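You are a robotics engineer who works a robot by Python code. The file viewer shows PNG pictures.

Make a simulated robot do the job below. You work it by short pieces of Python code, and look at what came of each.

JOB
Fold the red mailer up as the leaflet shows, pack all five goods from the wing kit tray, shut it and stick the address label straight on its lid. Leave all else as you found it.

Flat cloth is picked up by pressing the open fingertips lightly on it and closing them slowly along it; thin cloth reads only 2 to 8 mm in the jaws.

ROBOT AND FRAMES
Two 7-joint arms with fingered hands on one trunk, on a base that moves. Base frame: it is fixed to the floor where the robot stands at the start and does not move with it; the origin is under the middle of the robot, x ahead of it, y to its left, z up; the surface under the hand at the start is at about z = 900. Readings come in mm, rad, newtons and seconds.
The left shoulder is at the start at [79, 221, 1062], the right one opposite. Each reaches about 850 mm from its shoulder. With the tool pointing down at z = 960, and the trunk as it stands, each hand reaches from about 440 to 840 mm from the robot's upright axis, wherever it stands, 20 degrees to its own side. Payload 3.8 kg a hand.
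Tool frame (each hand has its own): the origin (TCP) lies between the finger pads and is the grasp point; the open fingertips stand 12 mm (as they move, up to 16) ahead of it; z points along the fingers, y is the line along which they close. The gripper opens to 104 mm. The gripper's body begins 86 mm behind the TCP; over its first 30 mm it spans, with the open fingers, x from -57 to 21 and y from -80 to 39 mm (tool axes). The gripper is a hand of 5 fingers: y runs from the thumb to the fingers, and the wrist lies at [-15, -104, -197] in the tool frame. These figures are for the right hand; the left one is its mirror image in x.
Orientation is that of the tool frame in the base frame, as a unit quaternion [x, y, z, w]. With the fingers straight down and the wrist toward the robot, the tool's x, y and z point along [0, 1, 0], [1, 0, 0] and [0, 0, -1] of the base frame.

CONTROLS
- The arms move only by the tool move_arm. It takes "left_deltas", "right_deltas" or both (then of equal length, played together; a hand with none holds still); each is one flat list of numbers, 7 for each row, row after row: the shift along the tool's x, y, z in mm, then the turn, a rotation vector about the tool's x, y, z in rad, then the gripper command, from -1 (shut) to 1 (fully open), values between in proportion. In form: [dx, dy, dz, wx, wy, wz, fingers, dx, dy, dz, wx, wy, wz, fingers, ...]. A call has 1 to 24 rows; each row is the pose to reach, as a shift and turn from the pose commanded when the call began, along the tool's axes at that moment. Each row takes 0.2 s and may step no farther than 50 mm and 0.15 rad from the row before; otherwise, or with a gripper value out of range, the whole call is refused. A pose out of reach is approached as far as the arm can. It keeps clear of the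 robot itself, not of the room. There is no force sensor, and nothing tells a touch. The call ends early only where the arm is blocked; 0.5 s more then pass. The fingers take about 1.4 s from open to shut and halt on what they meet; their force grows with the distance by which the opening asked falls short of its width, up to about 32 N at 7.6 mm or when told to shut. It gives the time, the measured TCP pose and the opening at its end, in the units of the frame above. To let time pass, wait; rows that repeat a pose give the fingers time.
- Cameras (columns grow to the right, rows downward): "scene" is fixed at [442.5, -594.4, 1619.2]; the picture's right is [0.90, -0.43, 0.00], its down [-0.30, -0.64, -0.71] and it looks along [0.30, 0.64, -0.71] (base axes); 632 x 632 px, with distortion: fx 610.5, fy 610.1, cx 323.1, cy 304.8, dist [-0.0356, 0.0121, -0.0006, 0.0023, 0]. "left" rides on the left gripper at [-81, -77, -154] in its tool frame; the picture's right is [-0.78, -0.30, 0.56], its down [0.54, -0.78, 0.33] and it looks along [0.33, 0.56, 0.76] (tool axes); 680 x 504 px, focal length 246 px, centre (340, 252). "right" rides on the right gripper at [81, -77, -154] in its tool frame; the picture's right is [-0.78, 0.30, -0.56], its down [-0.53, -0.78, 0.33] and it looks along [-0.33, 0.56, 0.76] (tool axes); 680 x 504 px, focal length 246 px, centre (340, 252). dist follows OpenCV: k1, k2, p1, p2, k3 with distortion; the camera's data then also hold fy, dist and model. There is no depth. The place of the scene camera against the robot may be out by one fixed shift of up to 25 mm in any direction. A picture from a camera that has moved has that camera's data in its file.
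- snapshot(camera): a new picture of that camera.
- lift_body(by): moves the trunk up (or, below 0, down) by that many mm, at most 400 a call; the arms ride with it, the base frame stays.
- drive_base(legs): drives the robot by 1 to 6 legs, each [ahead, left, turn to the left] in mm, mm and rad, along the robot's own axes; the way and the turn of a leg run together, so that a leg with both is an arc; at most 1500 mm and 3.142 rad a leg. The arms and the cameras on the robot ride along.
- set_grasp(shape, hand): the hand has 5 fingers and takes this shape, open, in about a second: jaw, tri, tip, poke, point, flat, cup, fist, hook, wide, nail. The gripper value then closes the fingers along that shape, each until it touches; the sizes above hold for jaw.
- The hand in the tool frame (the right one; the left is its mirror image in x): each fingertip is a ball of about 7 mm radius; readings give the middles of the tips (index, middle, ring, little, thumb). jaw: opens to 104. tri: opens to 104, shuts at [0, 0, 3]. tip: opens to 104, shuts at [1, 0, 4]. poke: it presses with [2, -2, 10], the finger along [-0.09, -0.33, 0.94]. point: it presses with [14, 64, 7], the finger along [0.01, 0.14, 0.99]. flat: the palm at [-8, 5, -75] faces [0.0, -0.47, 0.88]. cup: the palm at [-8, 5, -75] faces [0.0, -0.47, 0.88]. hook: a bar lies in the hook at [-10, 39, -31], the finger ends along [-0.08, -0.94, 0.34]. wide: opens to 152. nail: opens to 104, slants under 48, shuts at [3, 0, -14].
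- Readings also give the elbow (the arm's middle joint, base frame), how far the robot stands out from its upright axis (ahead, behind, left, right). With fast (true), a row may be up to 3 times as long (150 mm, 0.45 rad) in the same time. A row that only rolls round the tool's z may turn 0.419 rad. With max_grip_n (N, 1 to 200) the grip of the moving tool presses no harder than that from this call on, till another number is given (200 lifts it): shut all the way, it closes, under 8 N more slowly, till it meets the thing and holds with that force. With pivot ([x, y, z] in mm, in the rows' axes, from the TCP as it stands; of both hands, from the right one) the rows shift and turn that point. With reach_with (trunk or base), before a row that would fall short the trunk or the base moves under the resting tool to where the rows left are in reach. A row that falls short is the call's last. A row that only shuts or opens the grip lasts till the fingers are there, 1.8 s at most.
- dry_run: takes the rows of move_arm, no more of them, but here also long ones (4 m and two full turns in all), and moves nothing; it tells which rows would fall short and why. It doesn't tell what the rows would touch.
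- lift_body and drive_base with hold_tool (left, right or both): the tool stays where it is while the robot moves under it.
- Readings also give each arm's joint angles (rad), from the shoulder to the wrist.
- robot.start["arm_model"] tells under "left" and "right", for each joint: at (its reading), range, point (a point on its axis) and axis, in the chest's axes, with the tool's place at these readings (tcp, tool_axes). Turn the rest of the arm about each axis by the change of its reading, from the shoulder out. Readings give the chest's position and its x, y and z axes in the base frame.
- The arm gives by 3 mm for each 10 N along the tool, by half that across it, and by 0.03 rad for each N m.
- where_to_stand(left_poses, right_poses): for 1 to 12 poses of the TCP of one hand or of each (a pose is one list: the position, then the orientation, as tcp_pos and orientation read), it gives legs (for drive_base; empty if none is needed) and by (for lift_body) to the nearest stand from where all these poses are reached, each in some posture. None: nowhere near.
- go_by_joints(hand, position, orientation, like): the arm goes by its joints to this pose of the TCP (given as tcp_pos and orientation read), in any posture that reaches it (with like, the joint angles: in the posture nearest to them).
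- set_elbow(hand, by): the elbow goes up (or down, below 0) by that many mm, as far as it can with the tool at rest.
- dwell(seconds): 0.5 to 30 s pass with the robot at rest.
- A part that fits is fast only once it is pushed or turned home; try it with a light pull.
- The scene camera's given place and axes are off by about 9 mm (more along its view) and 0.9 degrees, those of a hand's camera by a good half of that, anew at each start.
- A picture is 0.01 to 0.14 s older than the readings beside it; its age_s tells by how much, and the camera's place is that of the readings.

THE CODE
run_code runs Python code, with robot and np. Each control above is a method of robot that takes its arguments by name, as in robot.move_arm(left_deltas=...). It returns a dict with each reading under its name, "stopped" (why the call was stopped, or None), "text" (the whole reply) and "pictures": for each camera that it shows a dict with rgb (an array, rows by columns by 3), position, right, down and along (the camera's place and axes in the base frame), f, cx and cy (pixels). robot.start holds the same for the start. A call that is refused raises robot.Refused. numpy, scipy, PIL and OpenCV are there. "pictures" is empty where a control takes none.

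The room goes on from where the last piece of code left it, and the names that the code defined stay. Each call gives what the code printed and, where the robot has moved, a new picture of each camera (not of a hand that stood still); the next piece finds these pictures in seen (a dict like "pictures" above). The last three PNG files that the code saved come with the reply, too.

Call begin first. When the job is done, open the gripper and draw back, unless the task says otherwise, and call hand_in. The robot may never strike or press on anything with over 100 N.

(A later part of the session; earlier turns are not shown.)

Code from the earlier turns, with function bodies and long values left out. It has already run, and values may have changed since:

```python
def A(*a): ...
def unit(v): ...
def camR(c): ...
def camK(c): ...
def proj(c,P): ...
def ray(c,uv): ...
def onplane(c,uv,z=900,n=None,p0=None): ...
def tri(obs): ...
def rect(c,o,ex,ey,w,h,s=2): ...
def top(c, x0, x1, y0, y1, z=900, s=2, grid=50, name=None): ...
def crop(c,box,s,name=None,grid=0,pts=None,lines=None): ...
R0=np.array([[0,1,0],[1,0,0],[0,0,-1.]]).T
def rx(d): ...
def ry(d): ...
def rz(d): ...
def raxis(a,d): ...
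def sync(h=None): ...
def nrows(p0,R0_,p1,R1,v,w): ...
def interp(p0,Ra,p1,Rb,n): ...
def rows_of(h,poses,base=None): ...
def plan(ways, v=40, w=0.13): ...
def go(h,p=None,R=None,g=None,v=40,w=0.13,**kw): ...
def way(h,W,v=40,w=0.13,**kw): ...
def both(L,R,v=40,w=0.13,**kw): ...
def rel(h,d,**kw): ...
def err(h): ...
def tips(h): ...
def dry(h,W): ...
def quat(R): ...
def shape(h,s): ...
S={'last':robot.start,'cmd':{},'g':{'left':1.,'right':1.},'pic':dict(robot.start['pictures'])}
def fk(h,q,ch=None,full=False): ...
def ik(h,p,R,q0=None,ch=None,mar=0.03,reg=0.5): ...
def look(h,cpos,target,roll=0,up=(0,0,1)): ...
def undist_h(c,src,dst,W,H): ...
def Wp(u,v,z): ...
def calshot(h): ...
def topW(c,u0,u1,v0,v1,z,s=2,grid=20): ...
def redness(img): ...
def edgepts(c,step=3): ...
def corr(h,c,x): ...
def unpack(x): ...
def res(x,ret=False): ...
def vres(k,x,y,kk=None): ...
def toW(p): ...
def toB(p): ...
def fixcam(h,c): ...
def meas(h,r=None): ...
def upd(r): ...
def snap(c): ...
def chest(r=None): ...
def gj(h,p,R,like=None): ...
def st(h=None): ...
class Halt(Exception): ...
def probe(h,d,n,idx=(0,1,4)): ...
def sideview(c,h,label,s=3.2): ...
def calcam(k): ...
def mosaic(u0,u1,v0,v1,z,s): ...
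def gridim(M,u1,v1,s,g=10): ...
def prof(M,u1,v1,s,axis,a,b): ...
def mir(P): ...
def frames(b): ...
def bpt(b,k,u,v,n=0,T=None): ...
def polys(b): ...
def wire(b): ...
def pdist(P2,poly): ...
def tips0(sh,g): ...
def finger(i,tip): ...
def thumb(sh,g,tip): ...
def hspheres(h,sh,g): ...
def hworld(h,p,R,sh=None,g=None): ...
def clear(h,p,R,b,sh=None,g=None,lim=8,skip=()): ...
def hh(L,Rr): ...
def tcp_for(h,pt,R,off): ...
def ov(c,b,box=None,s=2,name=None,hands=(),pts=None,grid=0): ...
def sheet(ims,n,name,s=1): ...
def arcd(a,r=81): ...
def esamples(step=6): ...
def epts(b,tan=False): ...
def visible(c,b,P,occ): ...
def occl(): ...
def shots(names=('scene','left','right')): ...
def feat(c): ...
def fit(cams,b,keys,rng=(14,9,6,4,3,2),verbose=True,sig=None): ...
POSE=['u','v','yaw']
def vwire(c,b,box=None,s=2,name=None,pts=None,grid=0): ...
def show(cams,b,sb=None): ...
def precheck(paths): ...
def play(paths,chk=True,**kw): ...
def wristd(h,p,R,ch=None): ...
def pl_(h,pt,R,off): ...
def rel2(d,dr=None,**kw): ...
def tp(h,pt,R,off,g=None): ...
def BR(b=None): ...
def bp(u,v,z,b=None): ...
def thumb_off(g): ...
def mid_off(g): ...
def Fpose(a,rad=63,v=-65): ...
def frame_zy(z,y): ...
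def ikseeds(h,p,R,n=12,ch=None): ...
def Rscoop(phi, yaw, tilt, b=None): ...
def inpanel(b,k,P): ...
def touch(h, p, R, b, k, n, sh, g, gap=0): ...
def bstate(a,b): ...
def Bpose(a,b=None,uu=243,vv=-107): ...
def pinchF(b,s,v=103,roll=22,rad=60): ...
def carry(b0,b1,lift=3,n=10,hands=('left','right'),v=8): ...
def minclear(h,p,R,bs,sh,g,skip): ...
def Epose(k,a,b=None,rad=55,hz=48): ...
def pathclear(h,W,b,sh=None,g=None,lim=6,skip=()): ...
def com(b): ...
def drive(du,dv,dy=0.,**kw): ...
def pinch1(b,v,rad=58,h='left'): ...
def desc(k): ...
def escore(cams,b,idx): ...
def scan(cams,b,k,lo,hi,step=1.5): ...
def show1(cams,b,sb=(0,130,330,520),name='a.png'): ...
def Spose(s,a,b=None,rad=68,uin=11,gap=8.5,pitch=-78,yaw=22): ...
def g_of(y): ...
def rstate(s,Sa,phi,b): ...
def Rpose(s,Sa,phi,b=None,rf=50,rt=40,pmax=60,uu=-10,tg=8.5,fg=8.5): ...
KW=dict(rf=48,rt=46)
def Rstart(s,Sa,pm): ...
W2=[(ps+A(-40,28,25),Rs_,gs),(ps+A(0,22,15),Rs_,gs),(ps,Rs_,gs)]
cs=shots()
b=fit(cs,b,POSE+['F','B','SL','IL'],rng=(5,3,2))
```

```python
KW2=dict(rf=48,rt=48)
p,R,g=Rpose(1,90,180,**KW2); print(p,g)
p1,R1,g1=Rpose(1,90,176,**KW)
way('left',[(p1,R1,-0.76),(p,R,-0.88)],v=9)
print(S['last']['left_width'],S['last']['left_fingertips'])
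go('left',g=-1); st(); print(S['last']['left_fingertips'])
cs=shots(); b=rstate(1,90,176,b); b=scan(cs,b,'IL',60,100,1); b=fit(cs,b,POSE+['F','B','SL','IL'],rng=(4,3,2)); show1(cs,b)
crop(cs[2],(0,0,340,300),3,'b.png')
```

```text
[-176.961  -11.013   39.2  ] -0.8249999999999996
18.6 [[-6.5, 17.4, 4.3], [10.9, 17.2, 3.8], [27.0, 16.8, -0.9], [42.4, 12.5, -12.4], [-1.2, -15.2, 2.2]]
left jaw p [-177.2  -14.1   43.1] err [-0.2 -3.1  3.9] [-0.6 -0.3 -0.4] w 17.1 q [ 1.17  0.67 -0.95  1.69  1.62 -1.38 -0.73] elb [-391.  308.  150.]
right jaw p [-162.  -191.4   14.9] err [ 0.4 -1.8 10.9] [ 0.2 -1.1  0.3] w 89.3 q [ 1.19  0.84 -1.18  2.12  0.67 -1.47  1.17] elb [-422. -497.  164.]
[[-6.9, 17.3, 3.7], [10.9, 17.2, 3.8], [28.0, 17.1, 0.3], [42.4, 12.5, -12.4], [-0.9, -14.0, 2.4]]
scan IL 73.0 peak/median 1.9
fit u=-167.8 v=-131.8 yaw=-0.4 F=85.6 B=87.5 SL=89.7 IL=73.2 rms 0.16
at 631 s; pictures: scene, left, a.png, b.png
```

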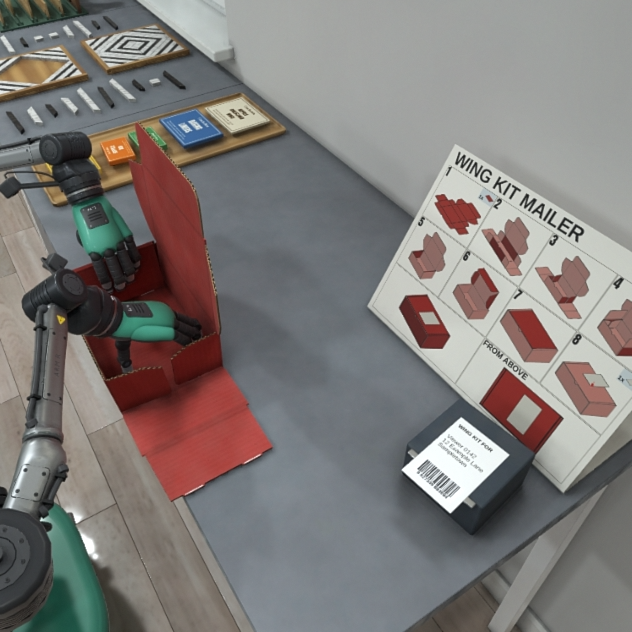

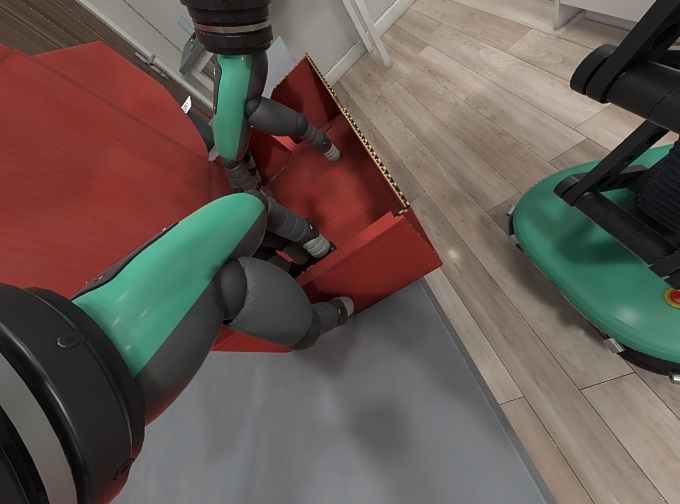

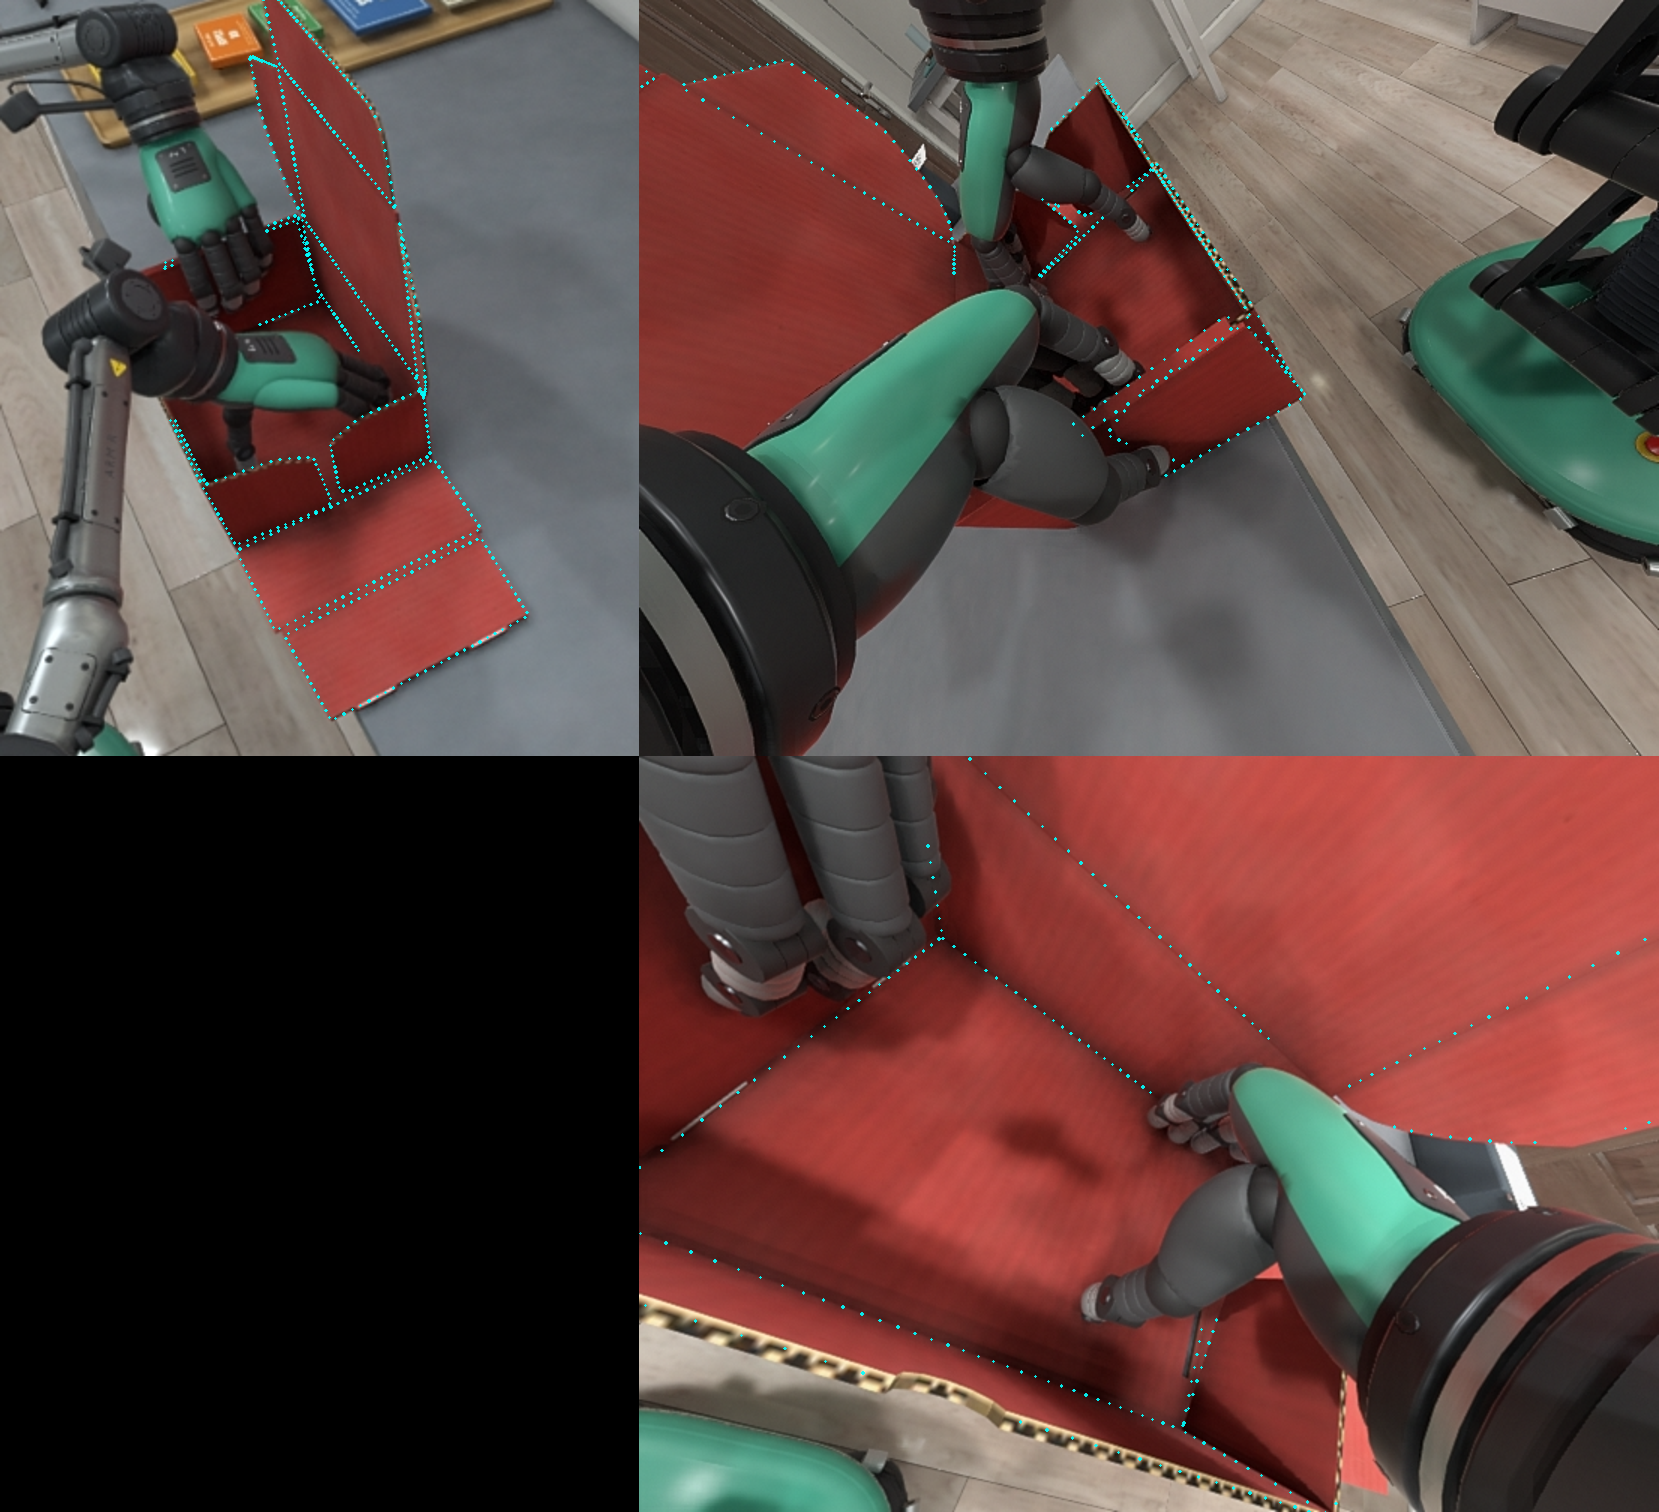

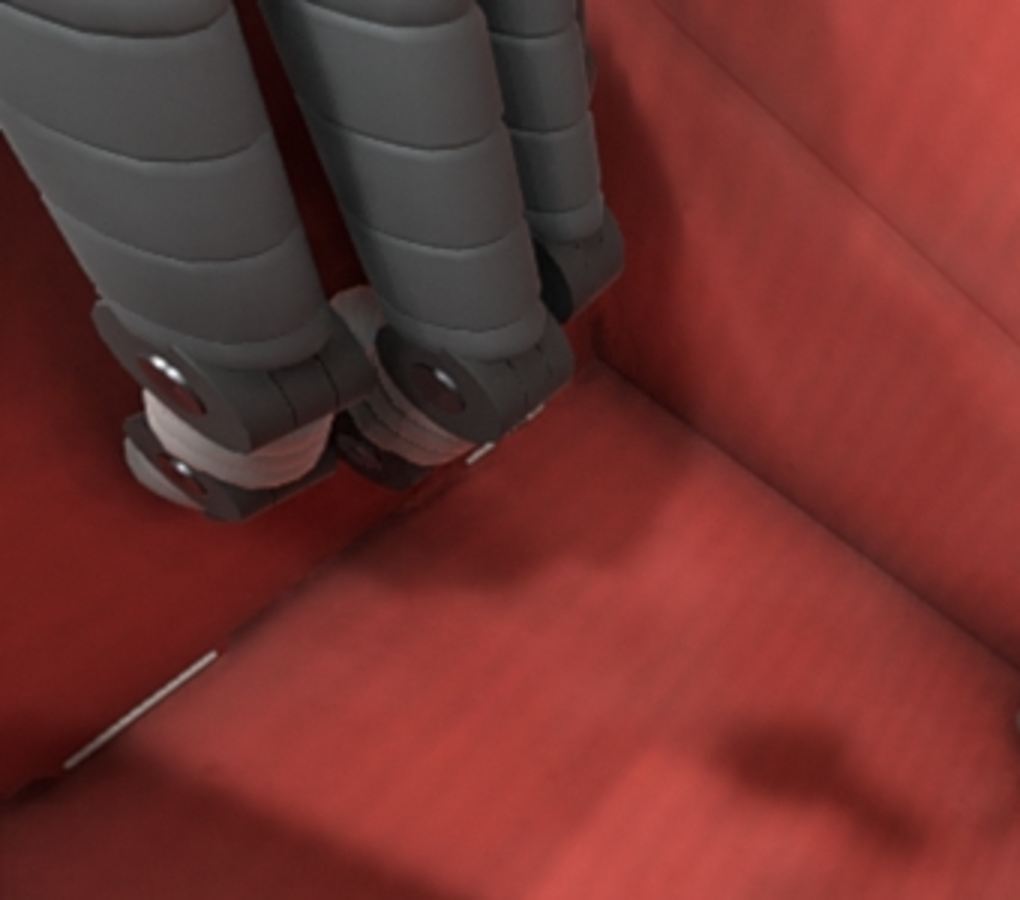

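```python
for dz in (4,4):
    rel('left',(0,0,dz),v=4); print(S['last']['left_width'],err('left'),S['last']['left_fingertips'])
cs=shots(); b=scan(cs,b,'IL',60,100,1); b=fit(cs,b,POSE+['F','B','SL','IL'],rng=(4,3,2))
sheet([crop(cs[2],(0,100,230,300),4),crop(cs[1],(280,170,460,330),5)],2,'a.png')
```

```text
13.6 (array([ 1.8,  1.9, -2.1]), array([-0.1, -0.1,  0.1])) [[-8.3, 10.1, 2.3], [9.0, 11.1, 1.6], [27.2, 11.7, -1.5], [42.9, 12.1, -12.1], [-1.4, -7.7, -0.2]]
8.7 (array([ 0.2,  1. , -2.4]), array([ 0. ,  0.1, -0.3])) [[-1.4, 8.6, 3.5], [10.0, 9.8, 3.5], [26.7, 10.4, -1.2], [42.2, 12.2, -12.7], [1.5, -9.4, 1.4]]
scan IL 97.0 peak/median 2.2
fit u=-167.6 v=-132.8 yaw=-0.3 F=86.0 B=87.2 SL=87.5(?1) IL=97.9 rms 0.17
at 634 s; pictures: scene, left, a.png
```

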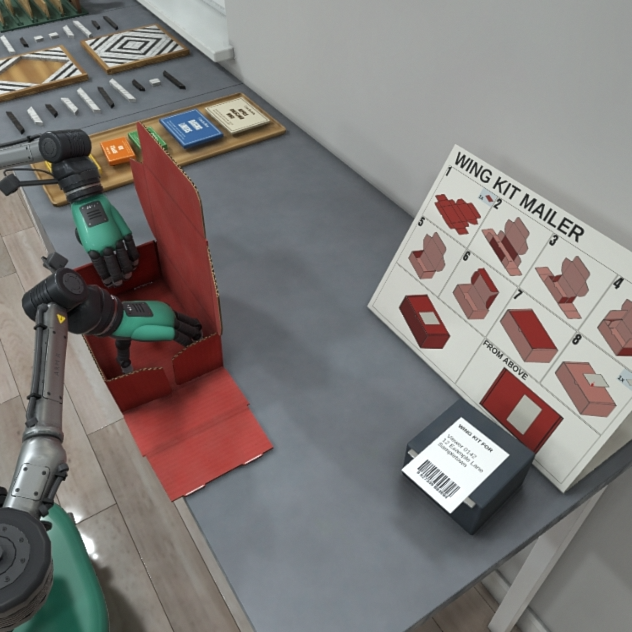

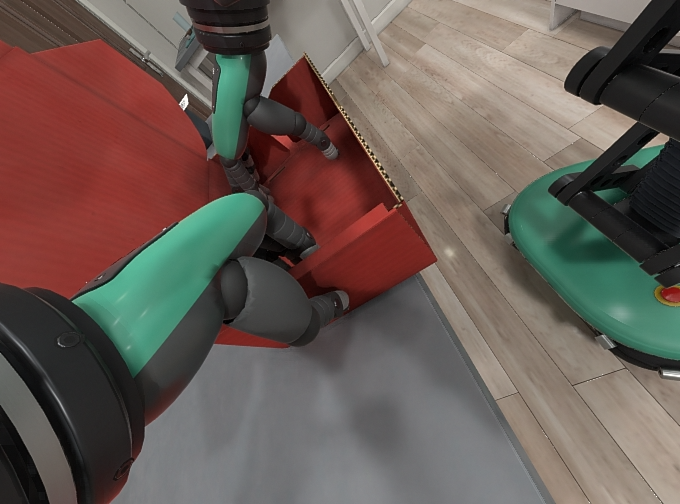

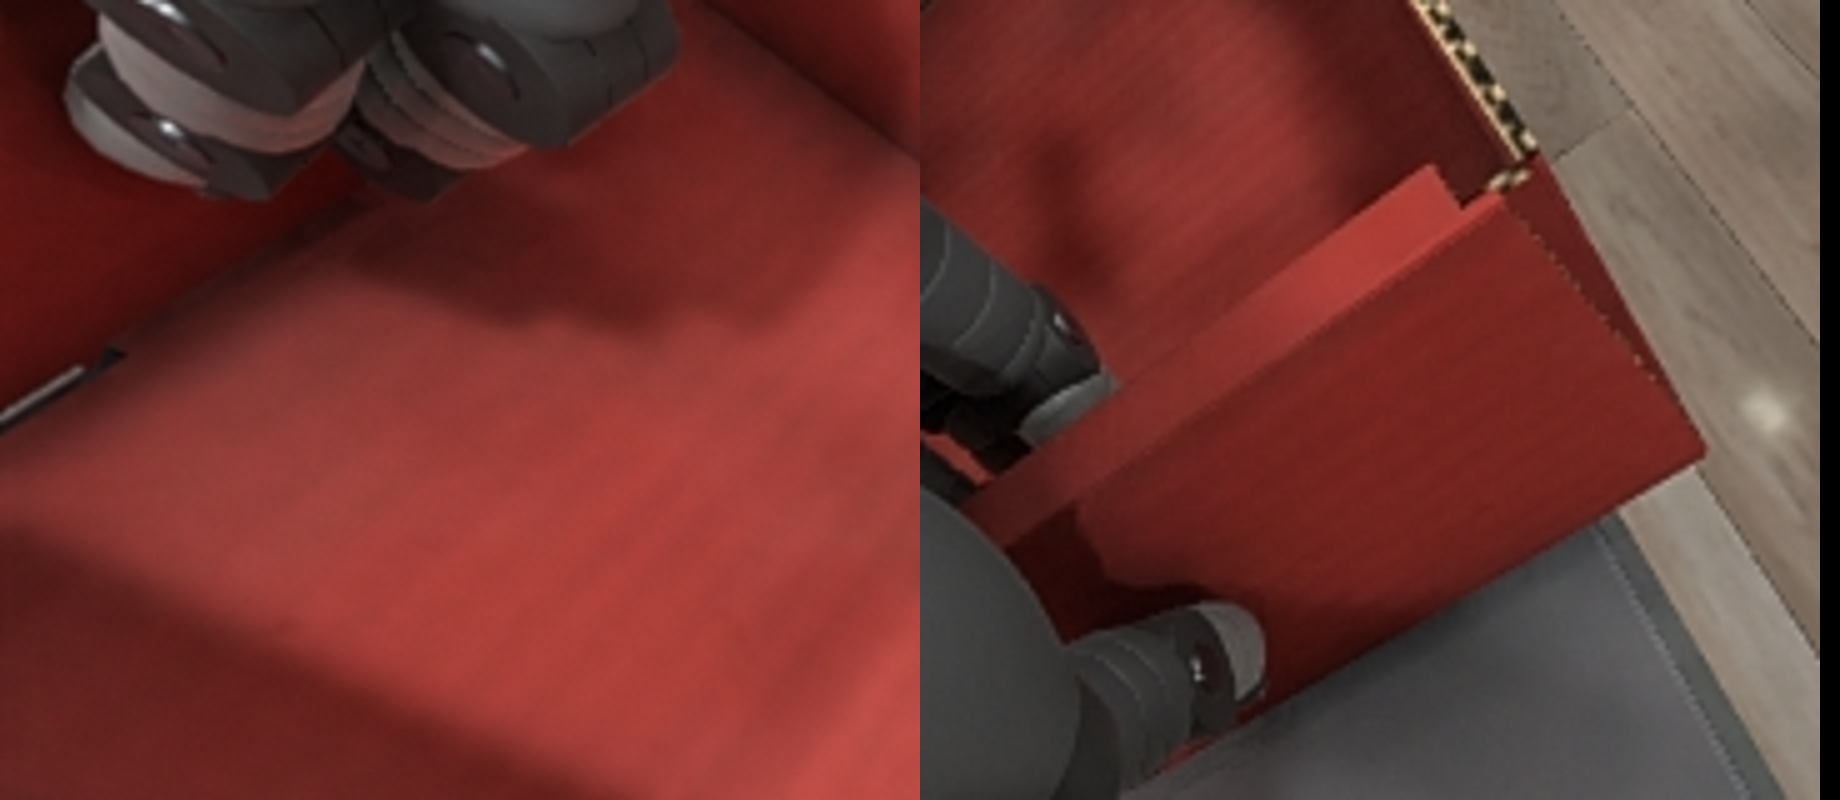

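```python
ims=[]
for dz in (-4,-4):
    rel('left',(0,0,dz),v=4); print(S['last']['left_width'],err('left'),S['last']['left_fingertips'])
ims.append(crop(snap('right'),(0,60,230,260),4))
go('left',g=-0.6); print(S['last']['left_width'],err('left'),S['last']['left_fingertips'])
cs=shots(); b=rstate(1,90,180,b); b=fit(cs,b,POSE+['F','B','SL','IL'],rng=(4,3,2))
ims.append(crop(cs[2],(0,60,230,260),4)); sheet(ims,2,'b.png'); show1(cs,b)
```

```text
8.8 (array([ 0.9,  0.7, -1.3]), array([-0.1,  0. , -0.3])) [[-4.5, 8.8, 3.6], [10.6, 10.0, 3.1], [26.7, 10.4, -1.2], [43.7, 10.1, -11.2], [-0.3, -9.2, 0.4]]
8.8 (array([-0.1,  0.8,  1.8]), array([-0.1, -0.2, -0.3])) [[-4.5, 8.8, 3.6], [10.6, 10.0, 3.1], [26.7, 10.4, -1.2], [43.7, 10.1, -11.2], [-0.3, -9.2, 0.4]]
21.2 (array([ 1.1,  0.4, -0.6]), array([-0.1,  0. , -0.1])) [[-6.3, 17.0, 3.9], [11.6, 17.3, 3.9], [28.1, 17.6, 0.0], [43.0, 19.5, -12.2], [-0.5, -17.9, 2.3]]
fit u=-167.2 v=-131.9 yaw=-0.3 F=86.3 B=87.3 SL=90.5 IL=90.0(?30) rms 0.17
at 640 s; pictures: scene, left, b.png, a.png
```

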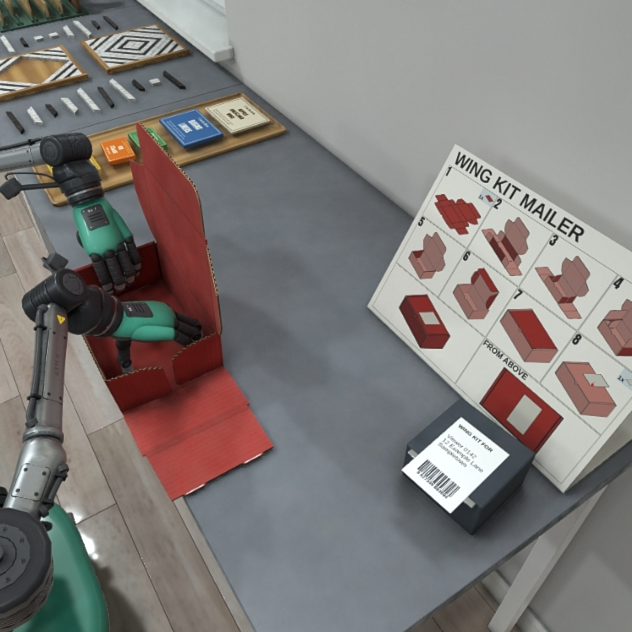

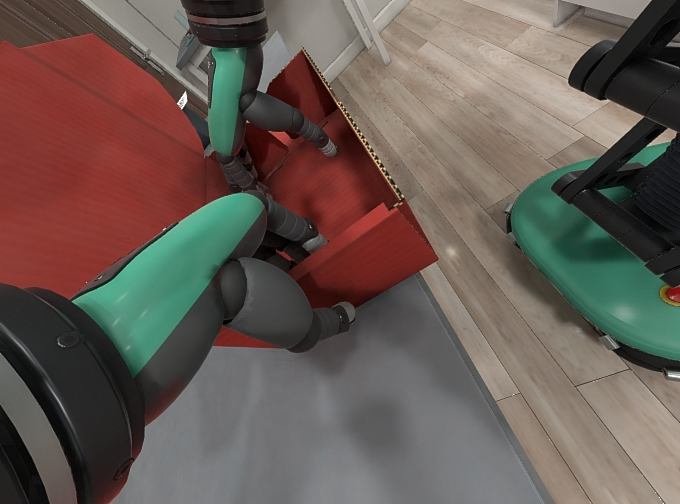

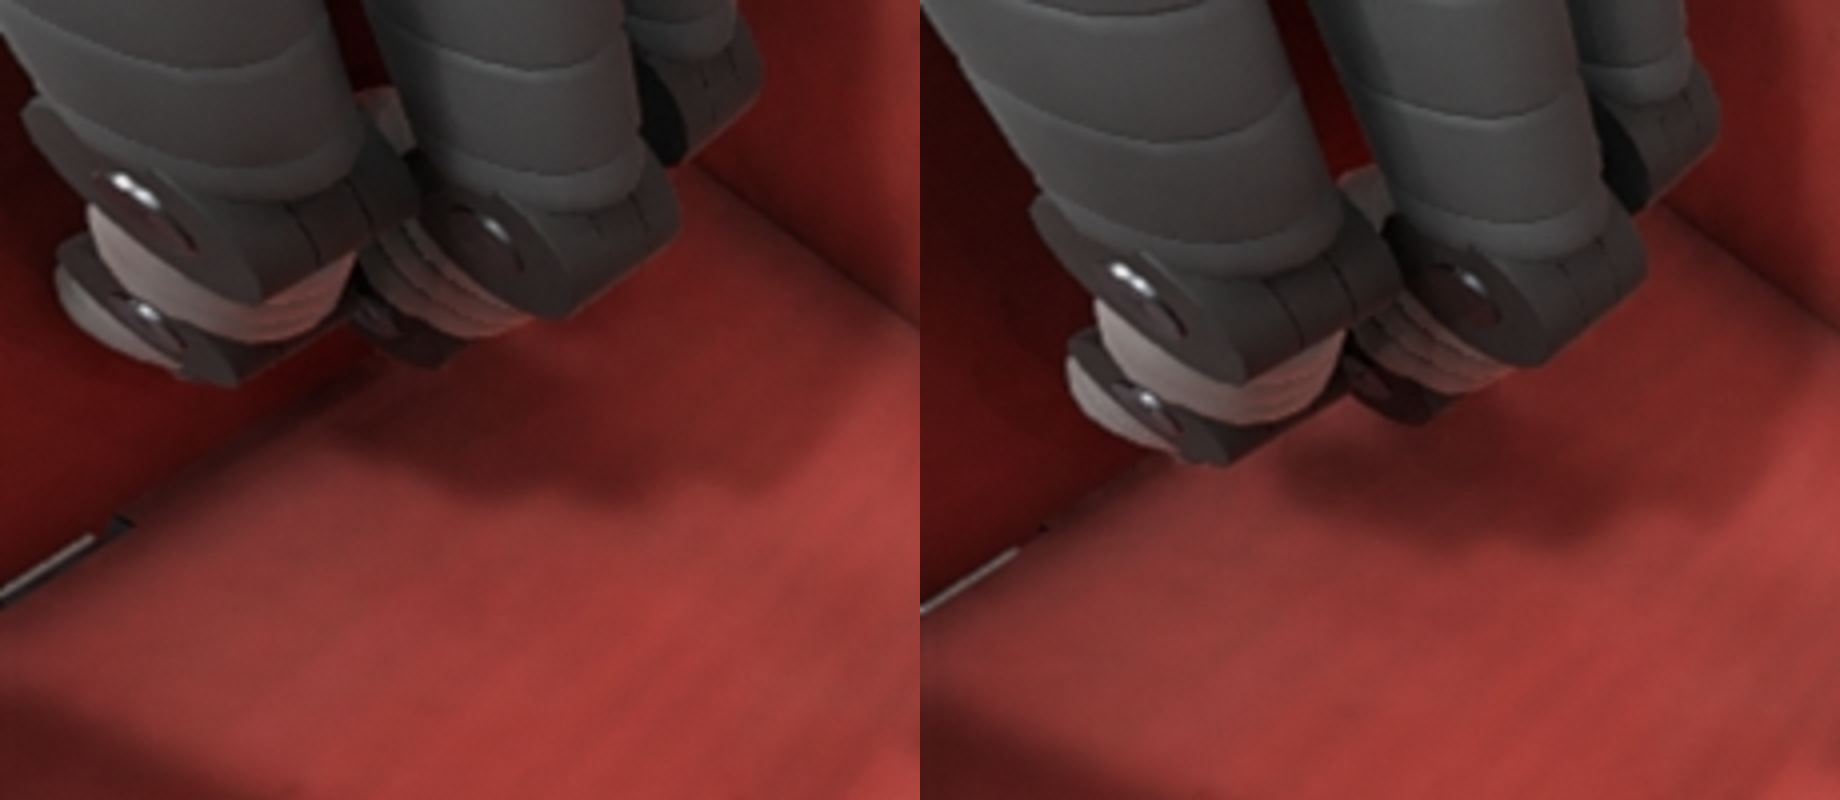

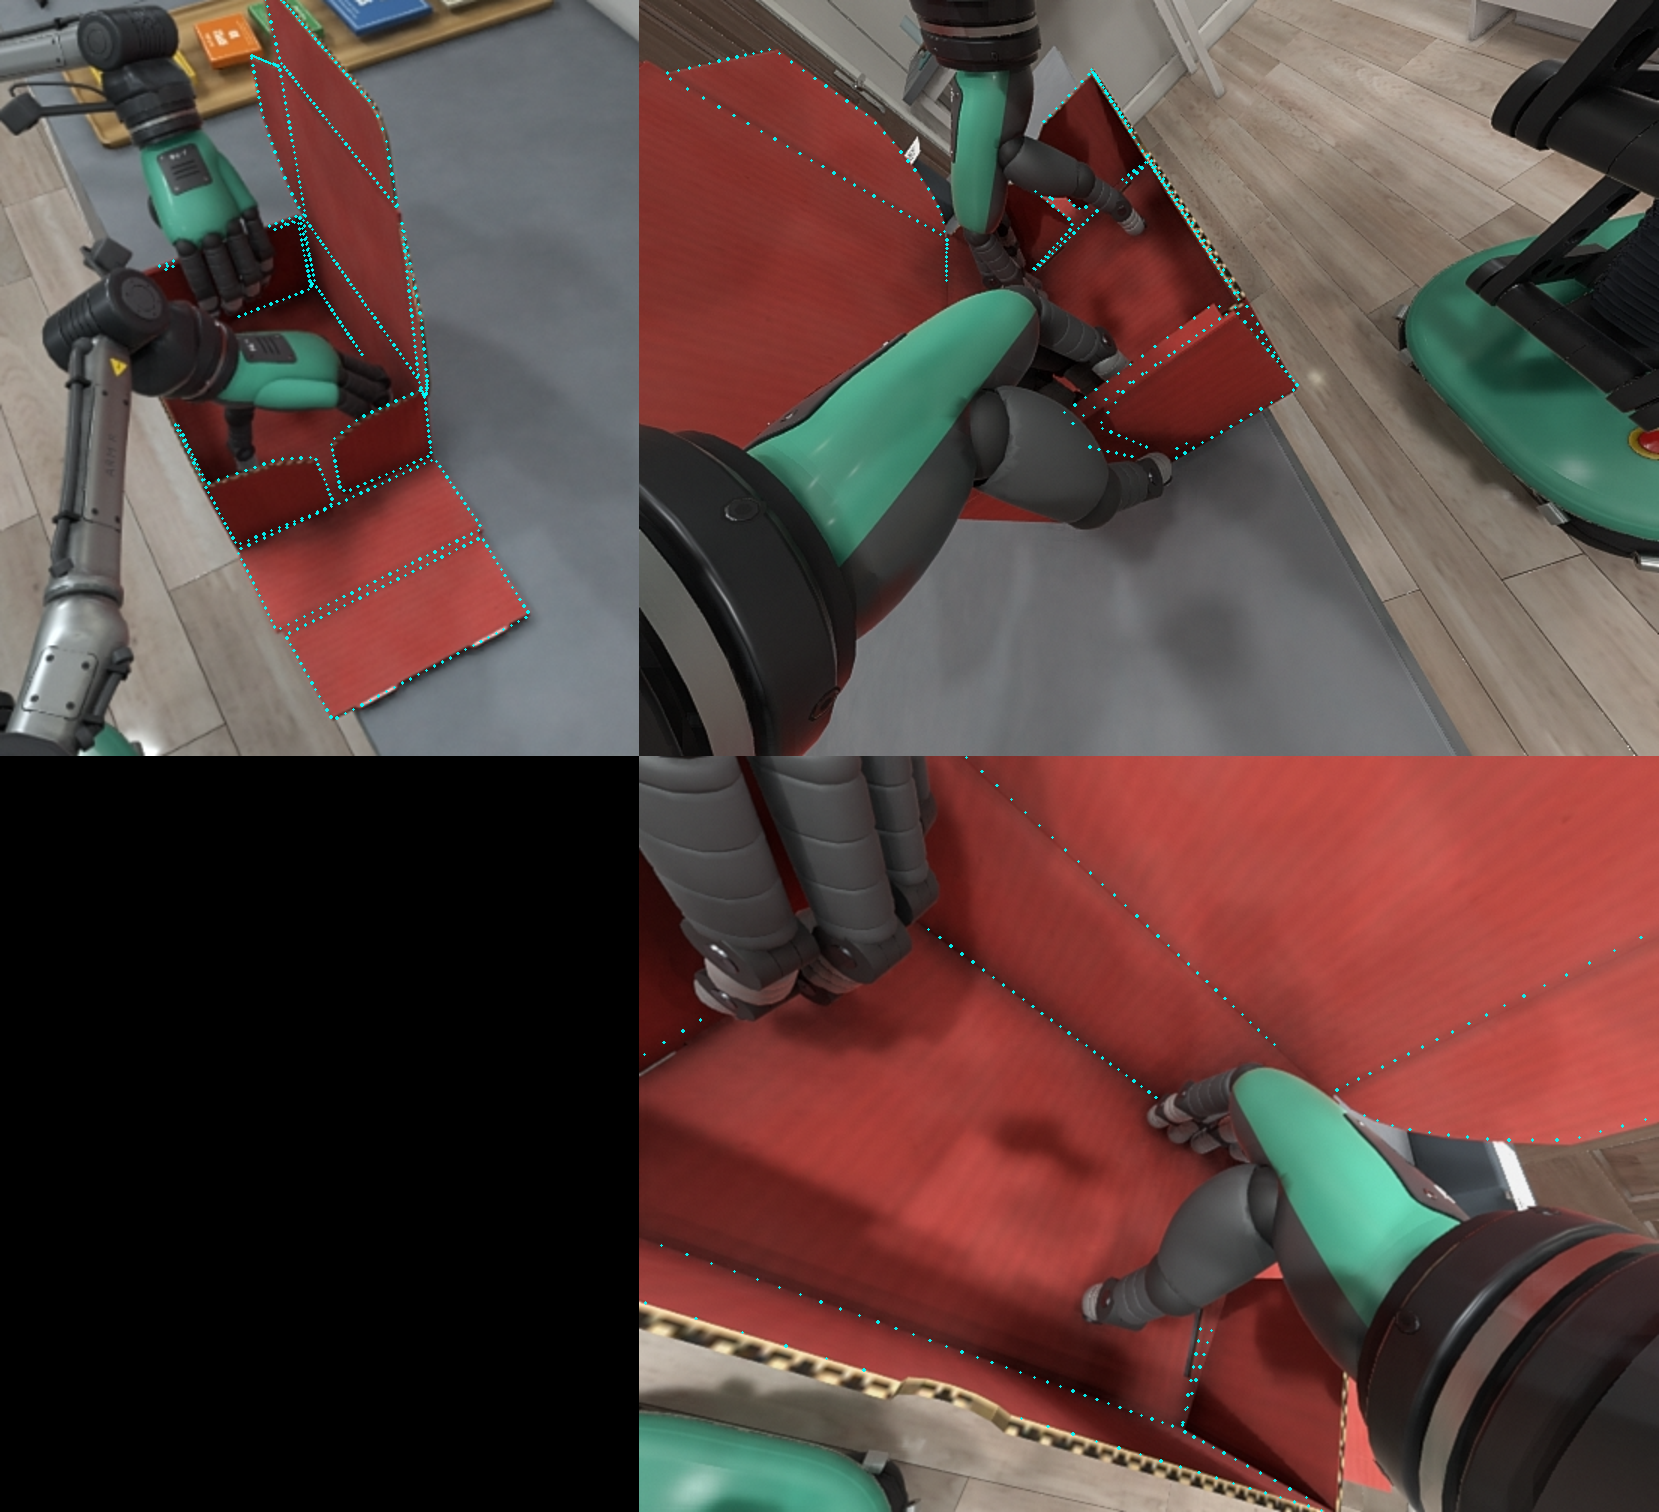

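```python
go('left',g=-0.2); rel('left',(0,0,75),v=15)
cs=shots(); b=fit(cs,b,POSE+['F','B','SL'],rng=(4,3,2))
sheet([crop(cs[2],(0,60,230,260),4),crop(cs[0],(70,220,185,320),8)],2,'b.png'); show1(cs,b)
```

```text
fit u=-167.1 v=-133.0 yaw=-0.3 F=86.1 B=87.4 SL=89.2 rms 0.17
at 644 s; pictures: scene, left, b.png, a.png
```

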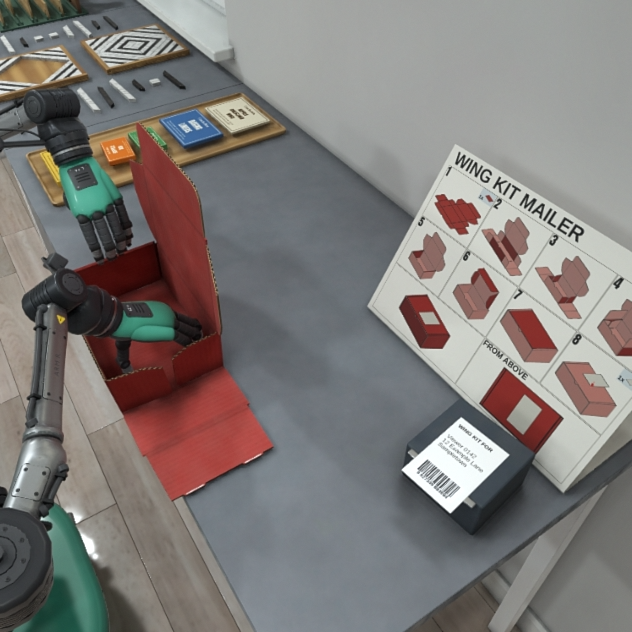

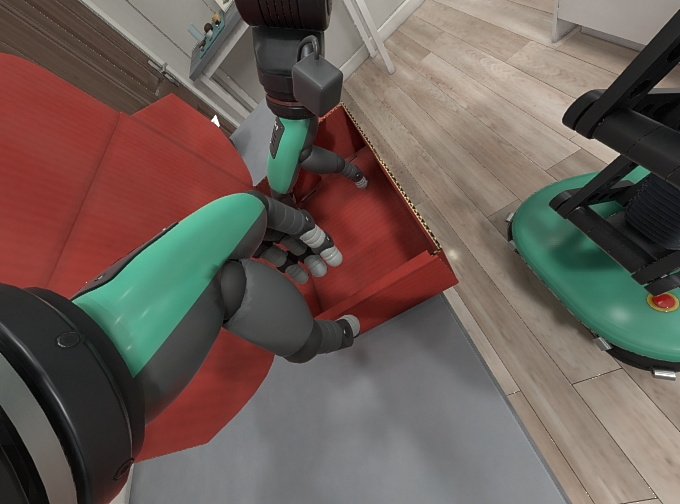

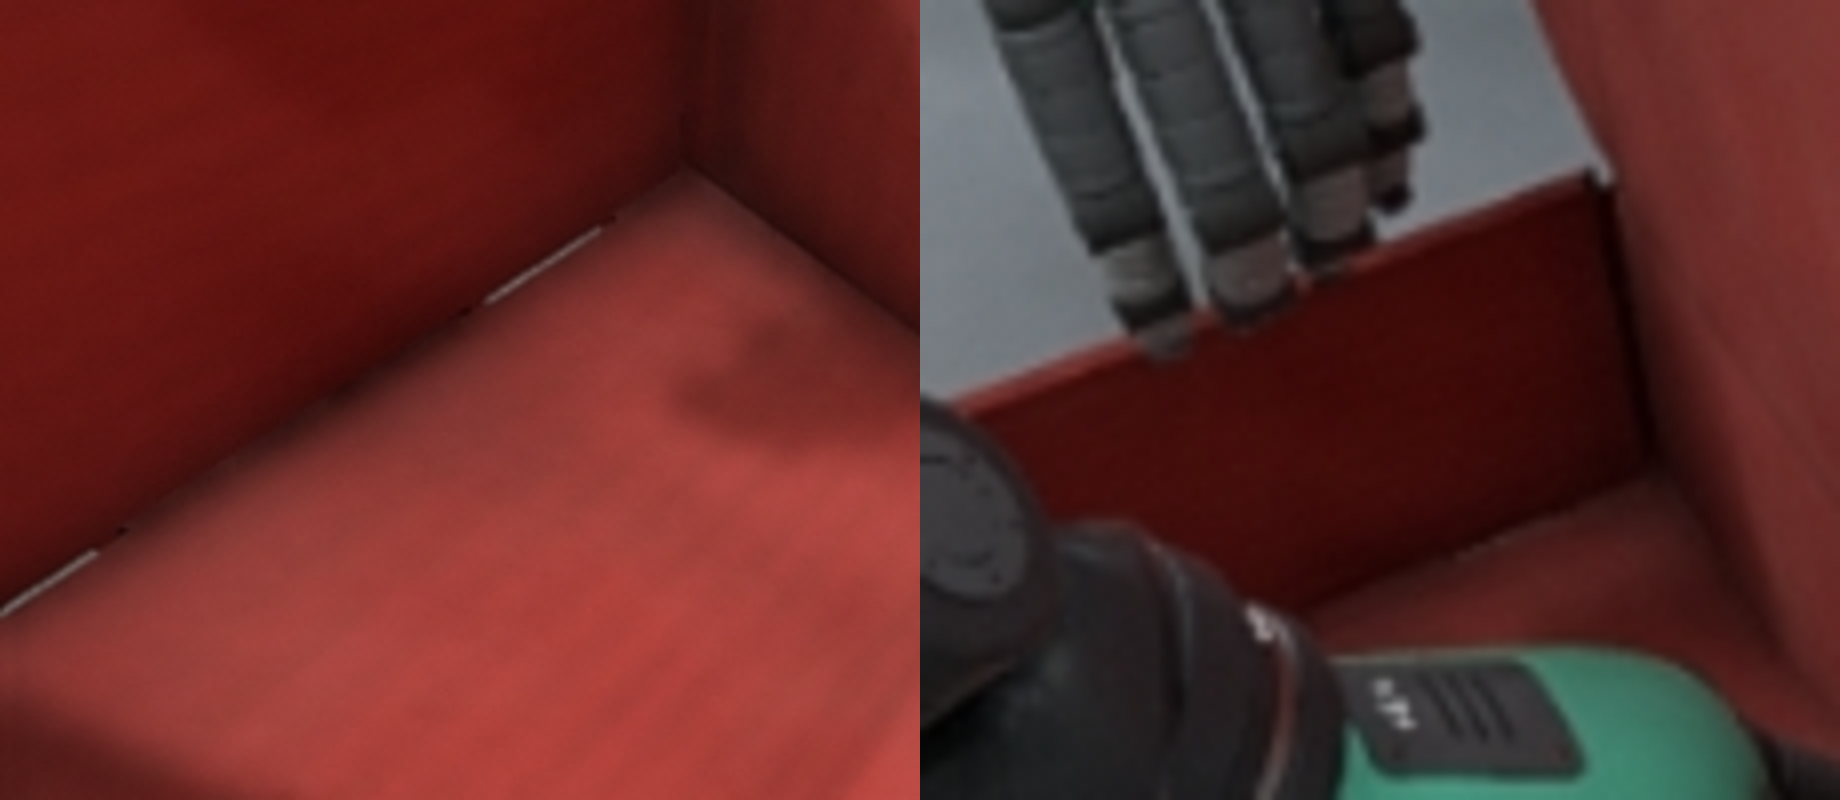

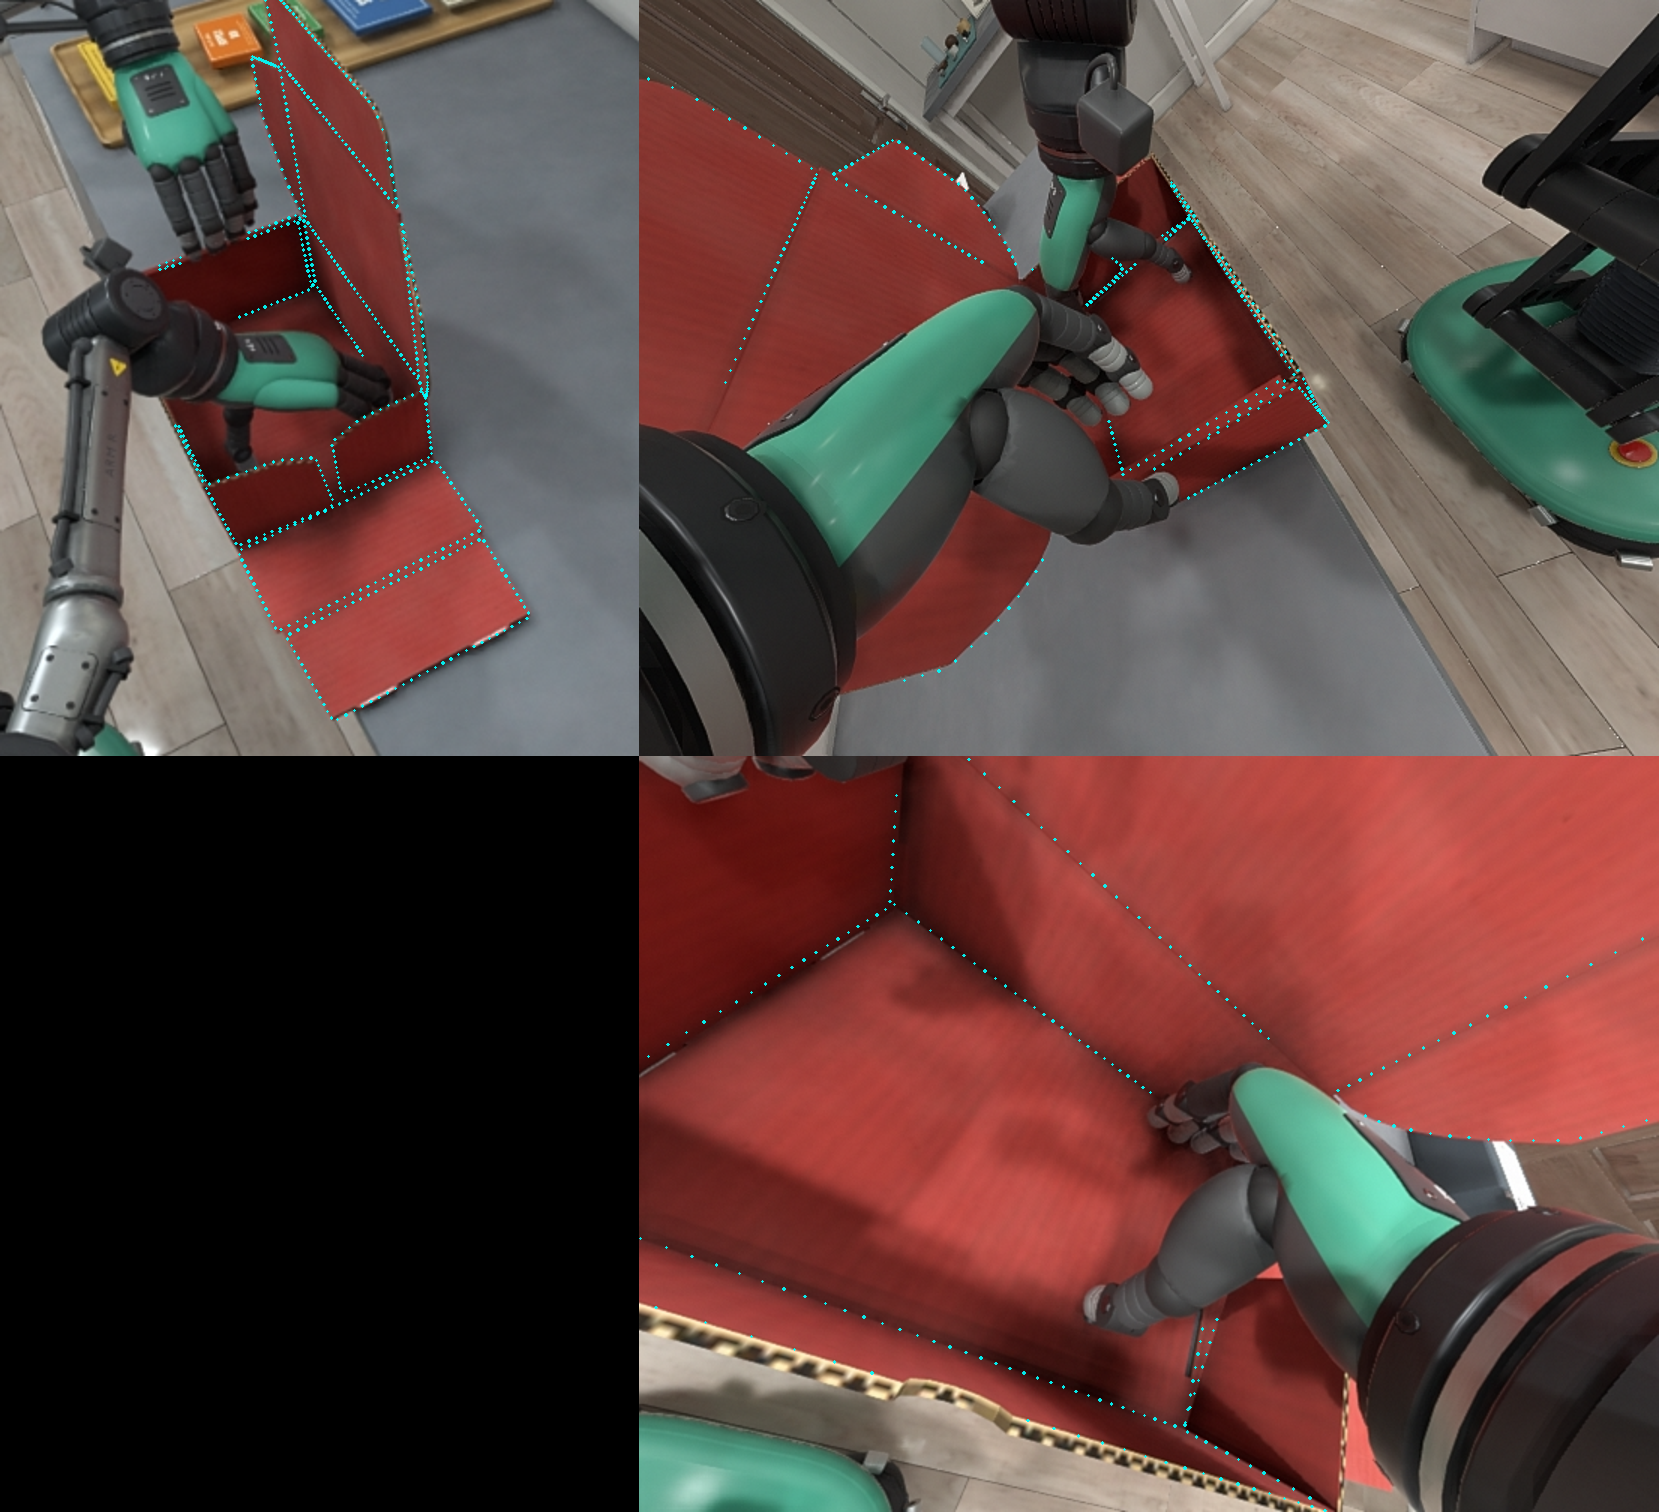

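```python
BX=dict(b)
Rw=BR()@rz(-90)@R0; g=-0.2; y=7.5+26*(g+1)
pw=bp(-3,120.5,85+7)-Rw@A(0,y,4)
print(pw,S['cmd']['left'][0])
go('left',pw+A(0,0,8),Rw,v=15)
ims=[crop(snap('right'),(0,90,190,230),4.5)]
probe('left',(0,0,-3),5)
ims.append(crop(snap('right'),(0,90,190,230),4.5))
rel('left',(0,0,25),v=8)
cs=shots(); ims.append(crop(cs[2],(0,90,190,230),4.5)); sheet(ims,2,'a.png'); b=fit(cs,b,POSE+['F','B','SL'],rng=(4,3,2))
```

```text
[-169.241   15.851   96.   ] [-176.961  -11.013  114.2  ]
[-169.2   15.9  101. ] err [-0.1 -0.7  0.2] [-0.1 -0.1 -0.2] fk [-0.6 -0.2  0.5] [[-6.0, 27.7, 3.7], [11.0, 26.9, 3.9], [0.5, -29.1, 3.1]]
[-169.2   15.9   98. ] err [-0.1  0.5  1.3] [-0.  -0.1 -0.2] fk [-0.6 -0.3  0.5] [[-6.0, 27.7, 3.7], [11.0, 26.9, 3.9], [0.5, -29.1, 3.1]]
[-169.2   15.9   95. ] err [ 0.1 -0.3  0.7] [-0.1 -0.1 -0.2] fk [-1.  -0.5  1.9] [[-6.0, 27.7, 3.7], [11.0, 26.9, 3.9], [0.5, -29.1, 3.1]]
[-169.2   15.9   92. ] err [-0.7 -0.9  4. ] [-0.5 -0.2 -0.1] fk [-0.2 -0.6  4.6] [[-6.0, 27.0, 3.3], [11.0, 26.9, 3.9], [0.5, -29.1, 3.1]]
[-169.2   15.9   89. ] err [-0.4 -1.1  7.5] [-0.9 -0.1 -0.2] fk [-1.5 -1.2  8.2] [[-6.7, 26.5, 3.4], [12.2, 27.7, 4.5], [0.5, -29.1, 3.1]]
fit u=-167.0 v=-133.2 yaw=-0.4 F=85.7 B=87.5 SL=89.1 rms 0.17
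at 652 s; pictures: scene, left, a.png
```

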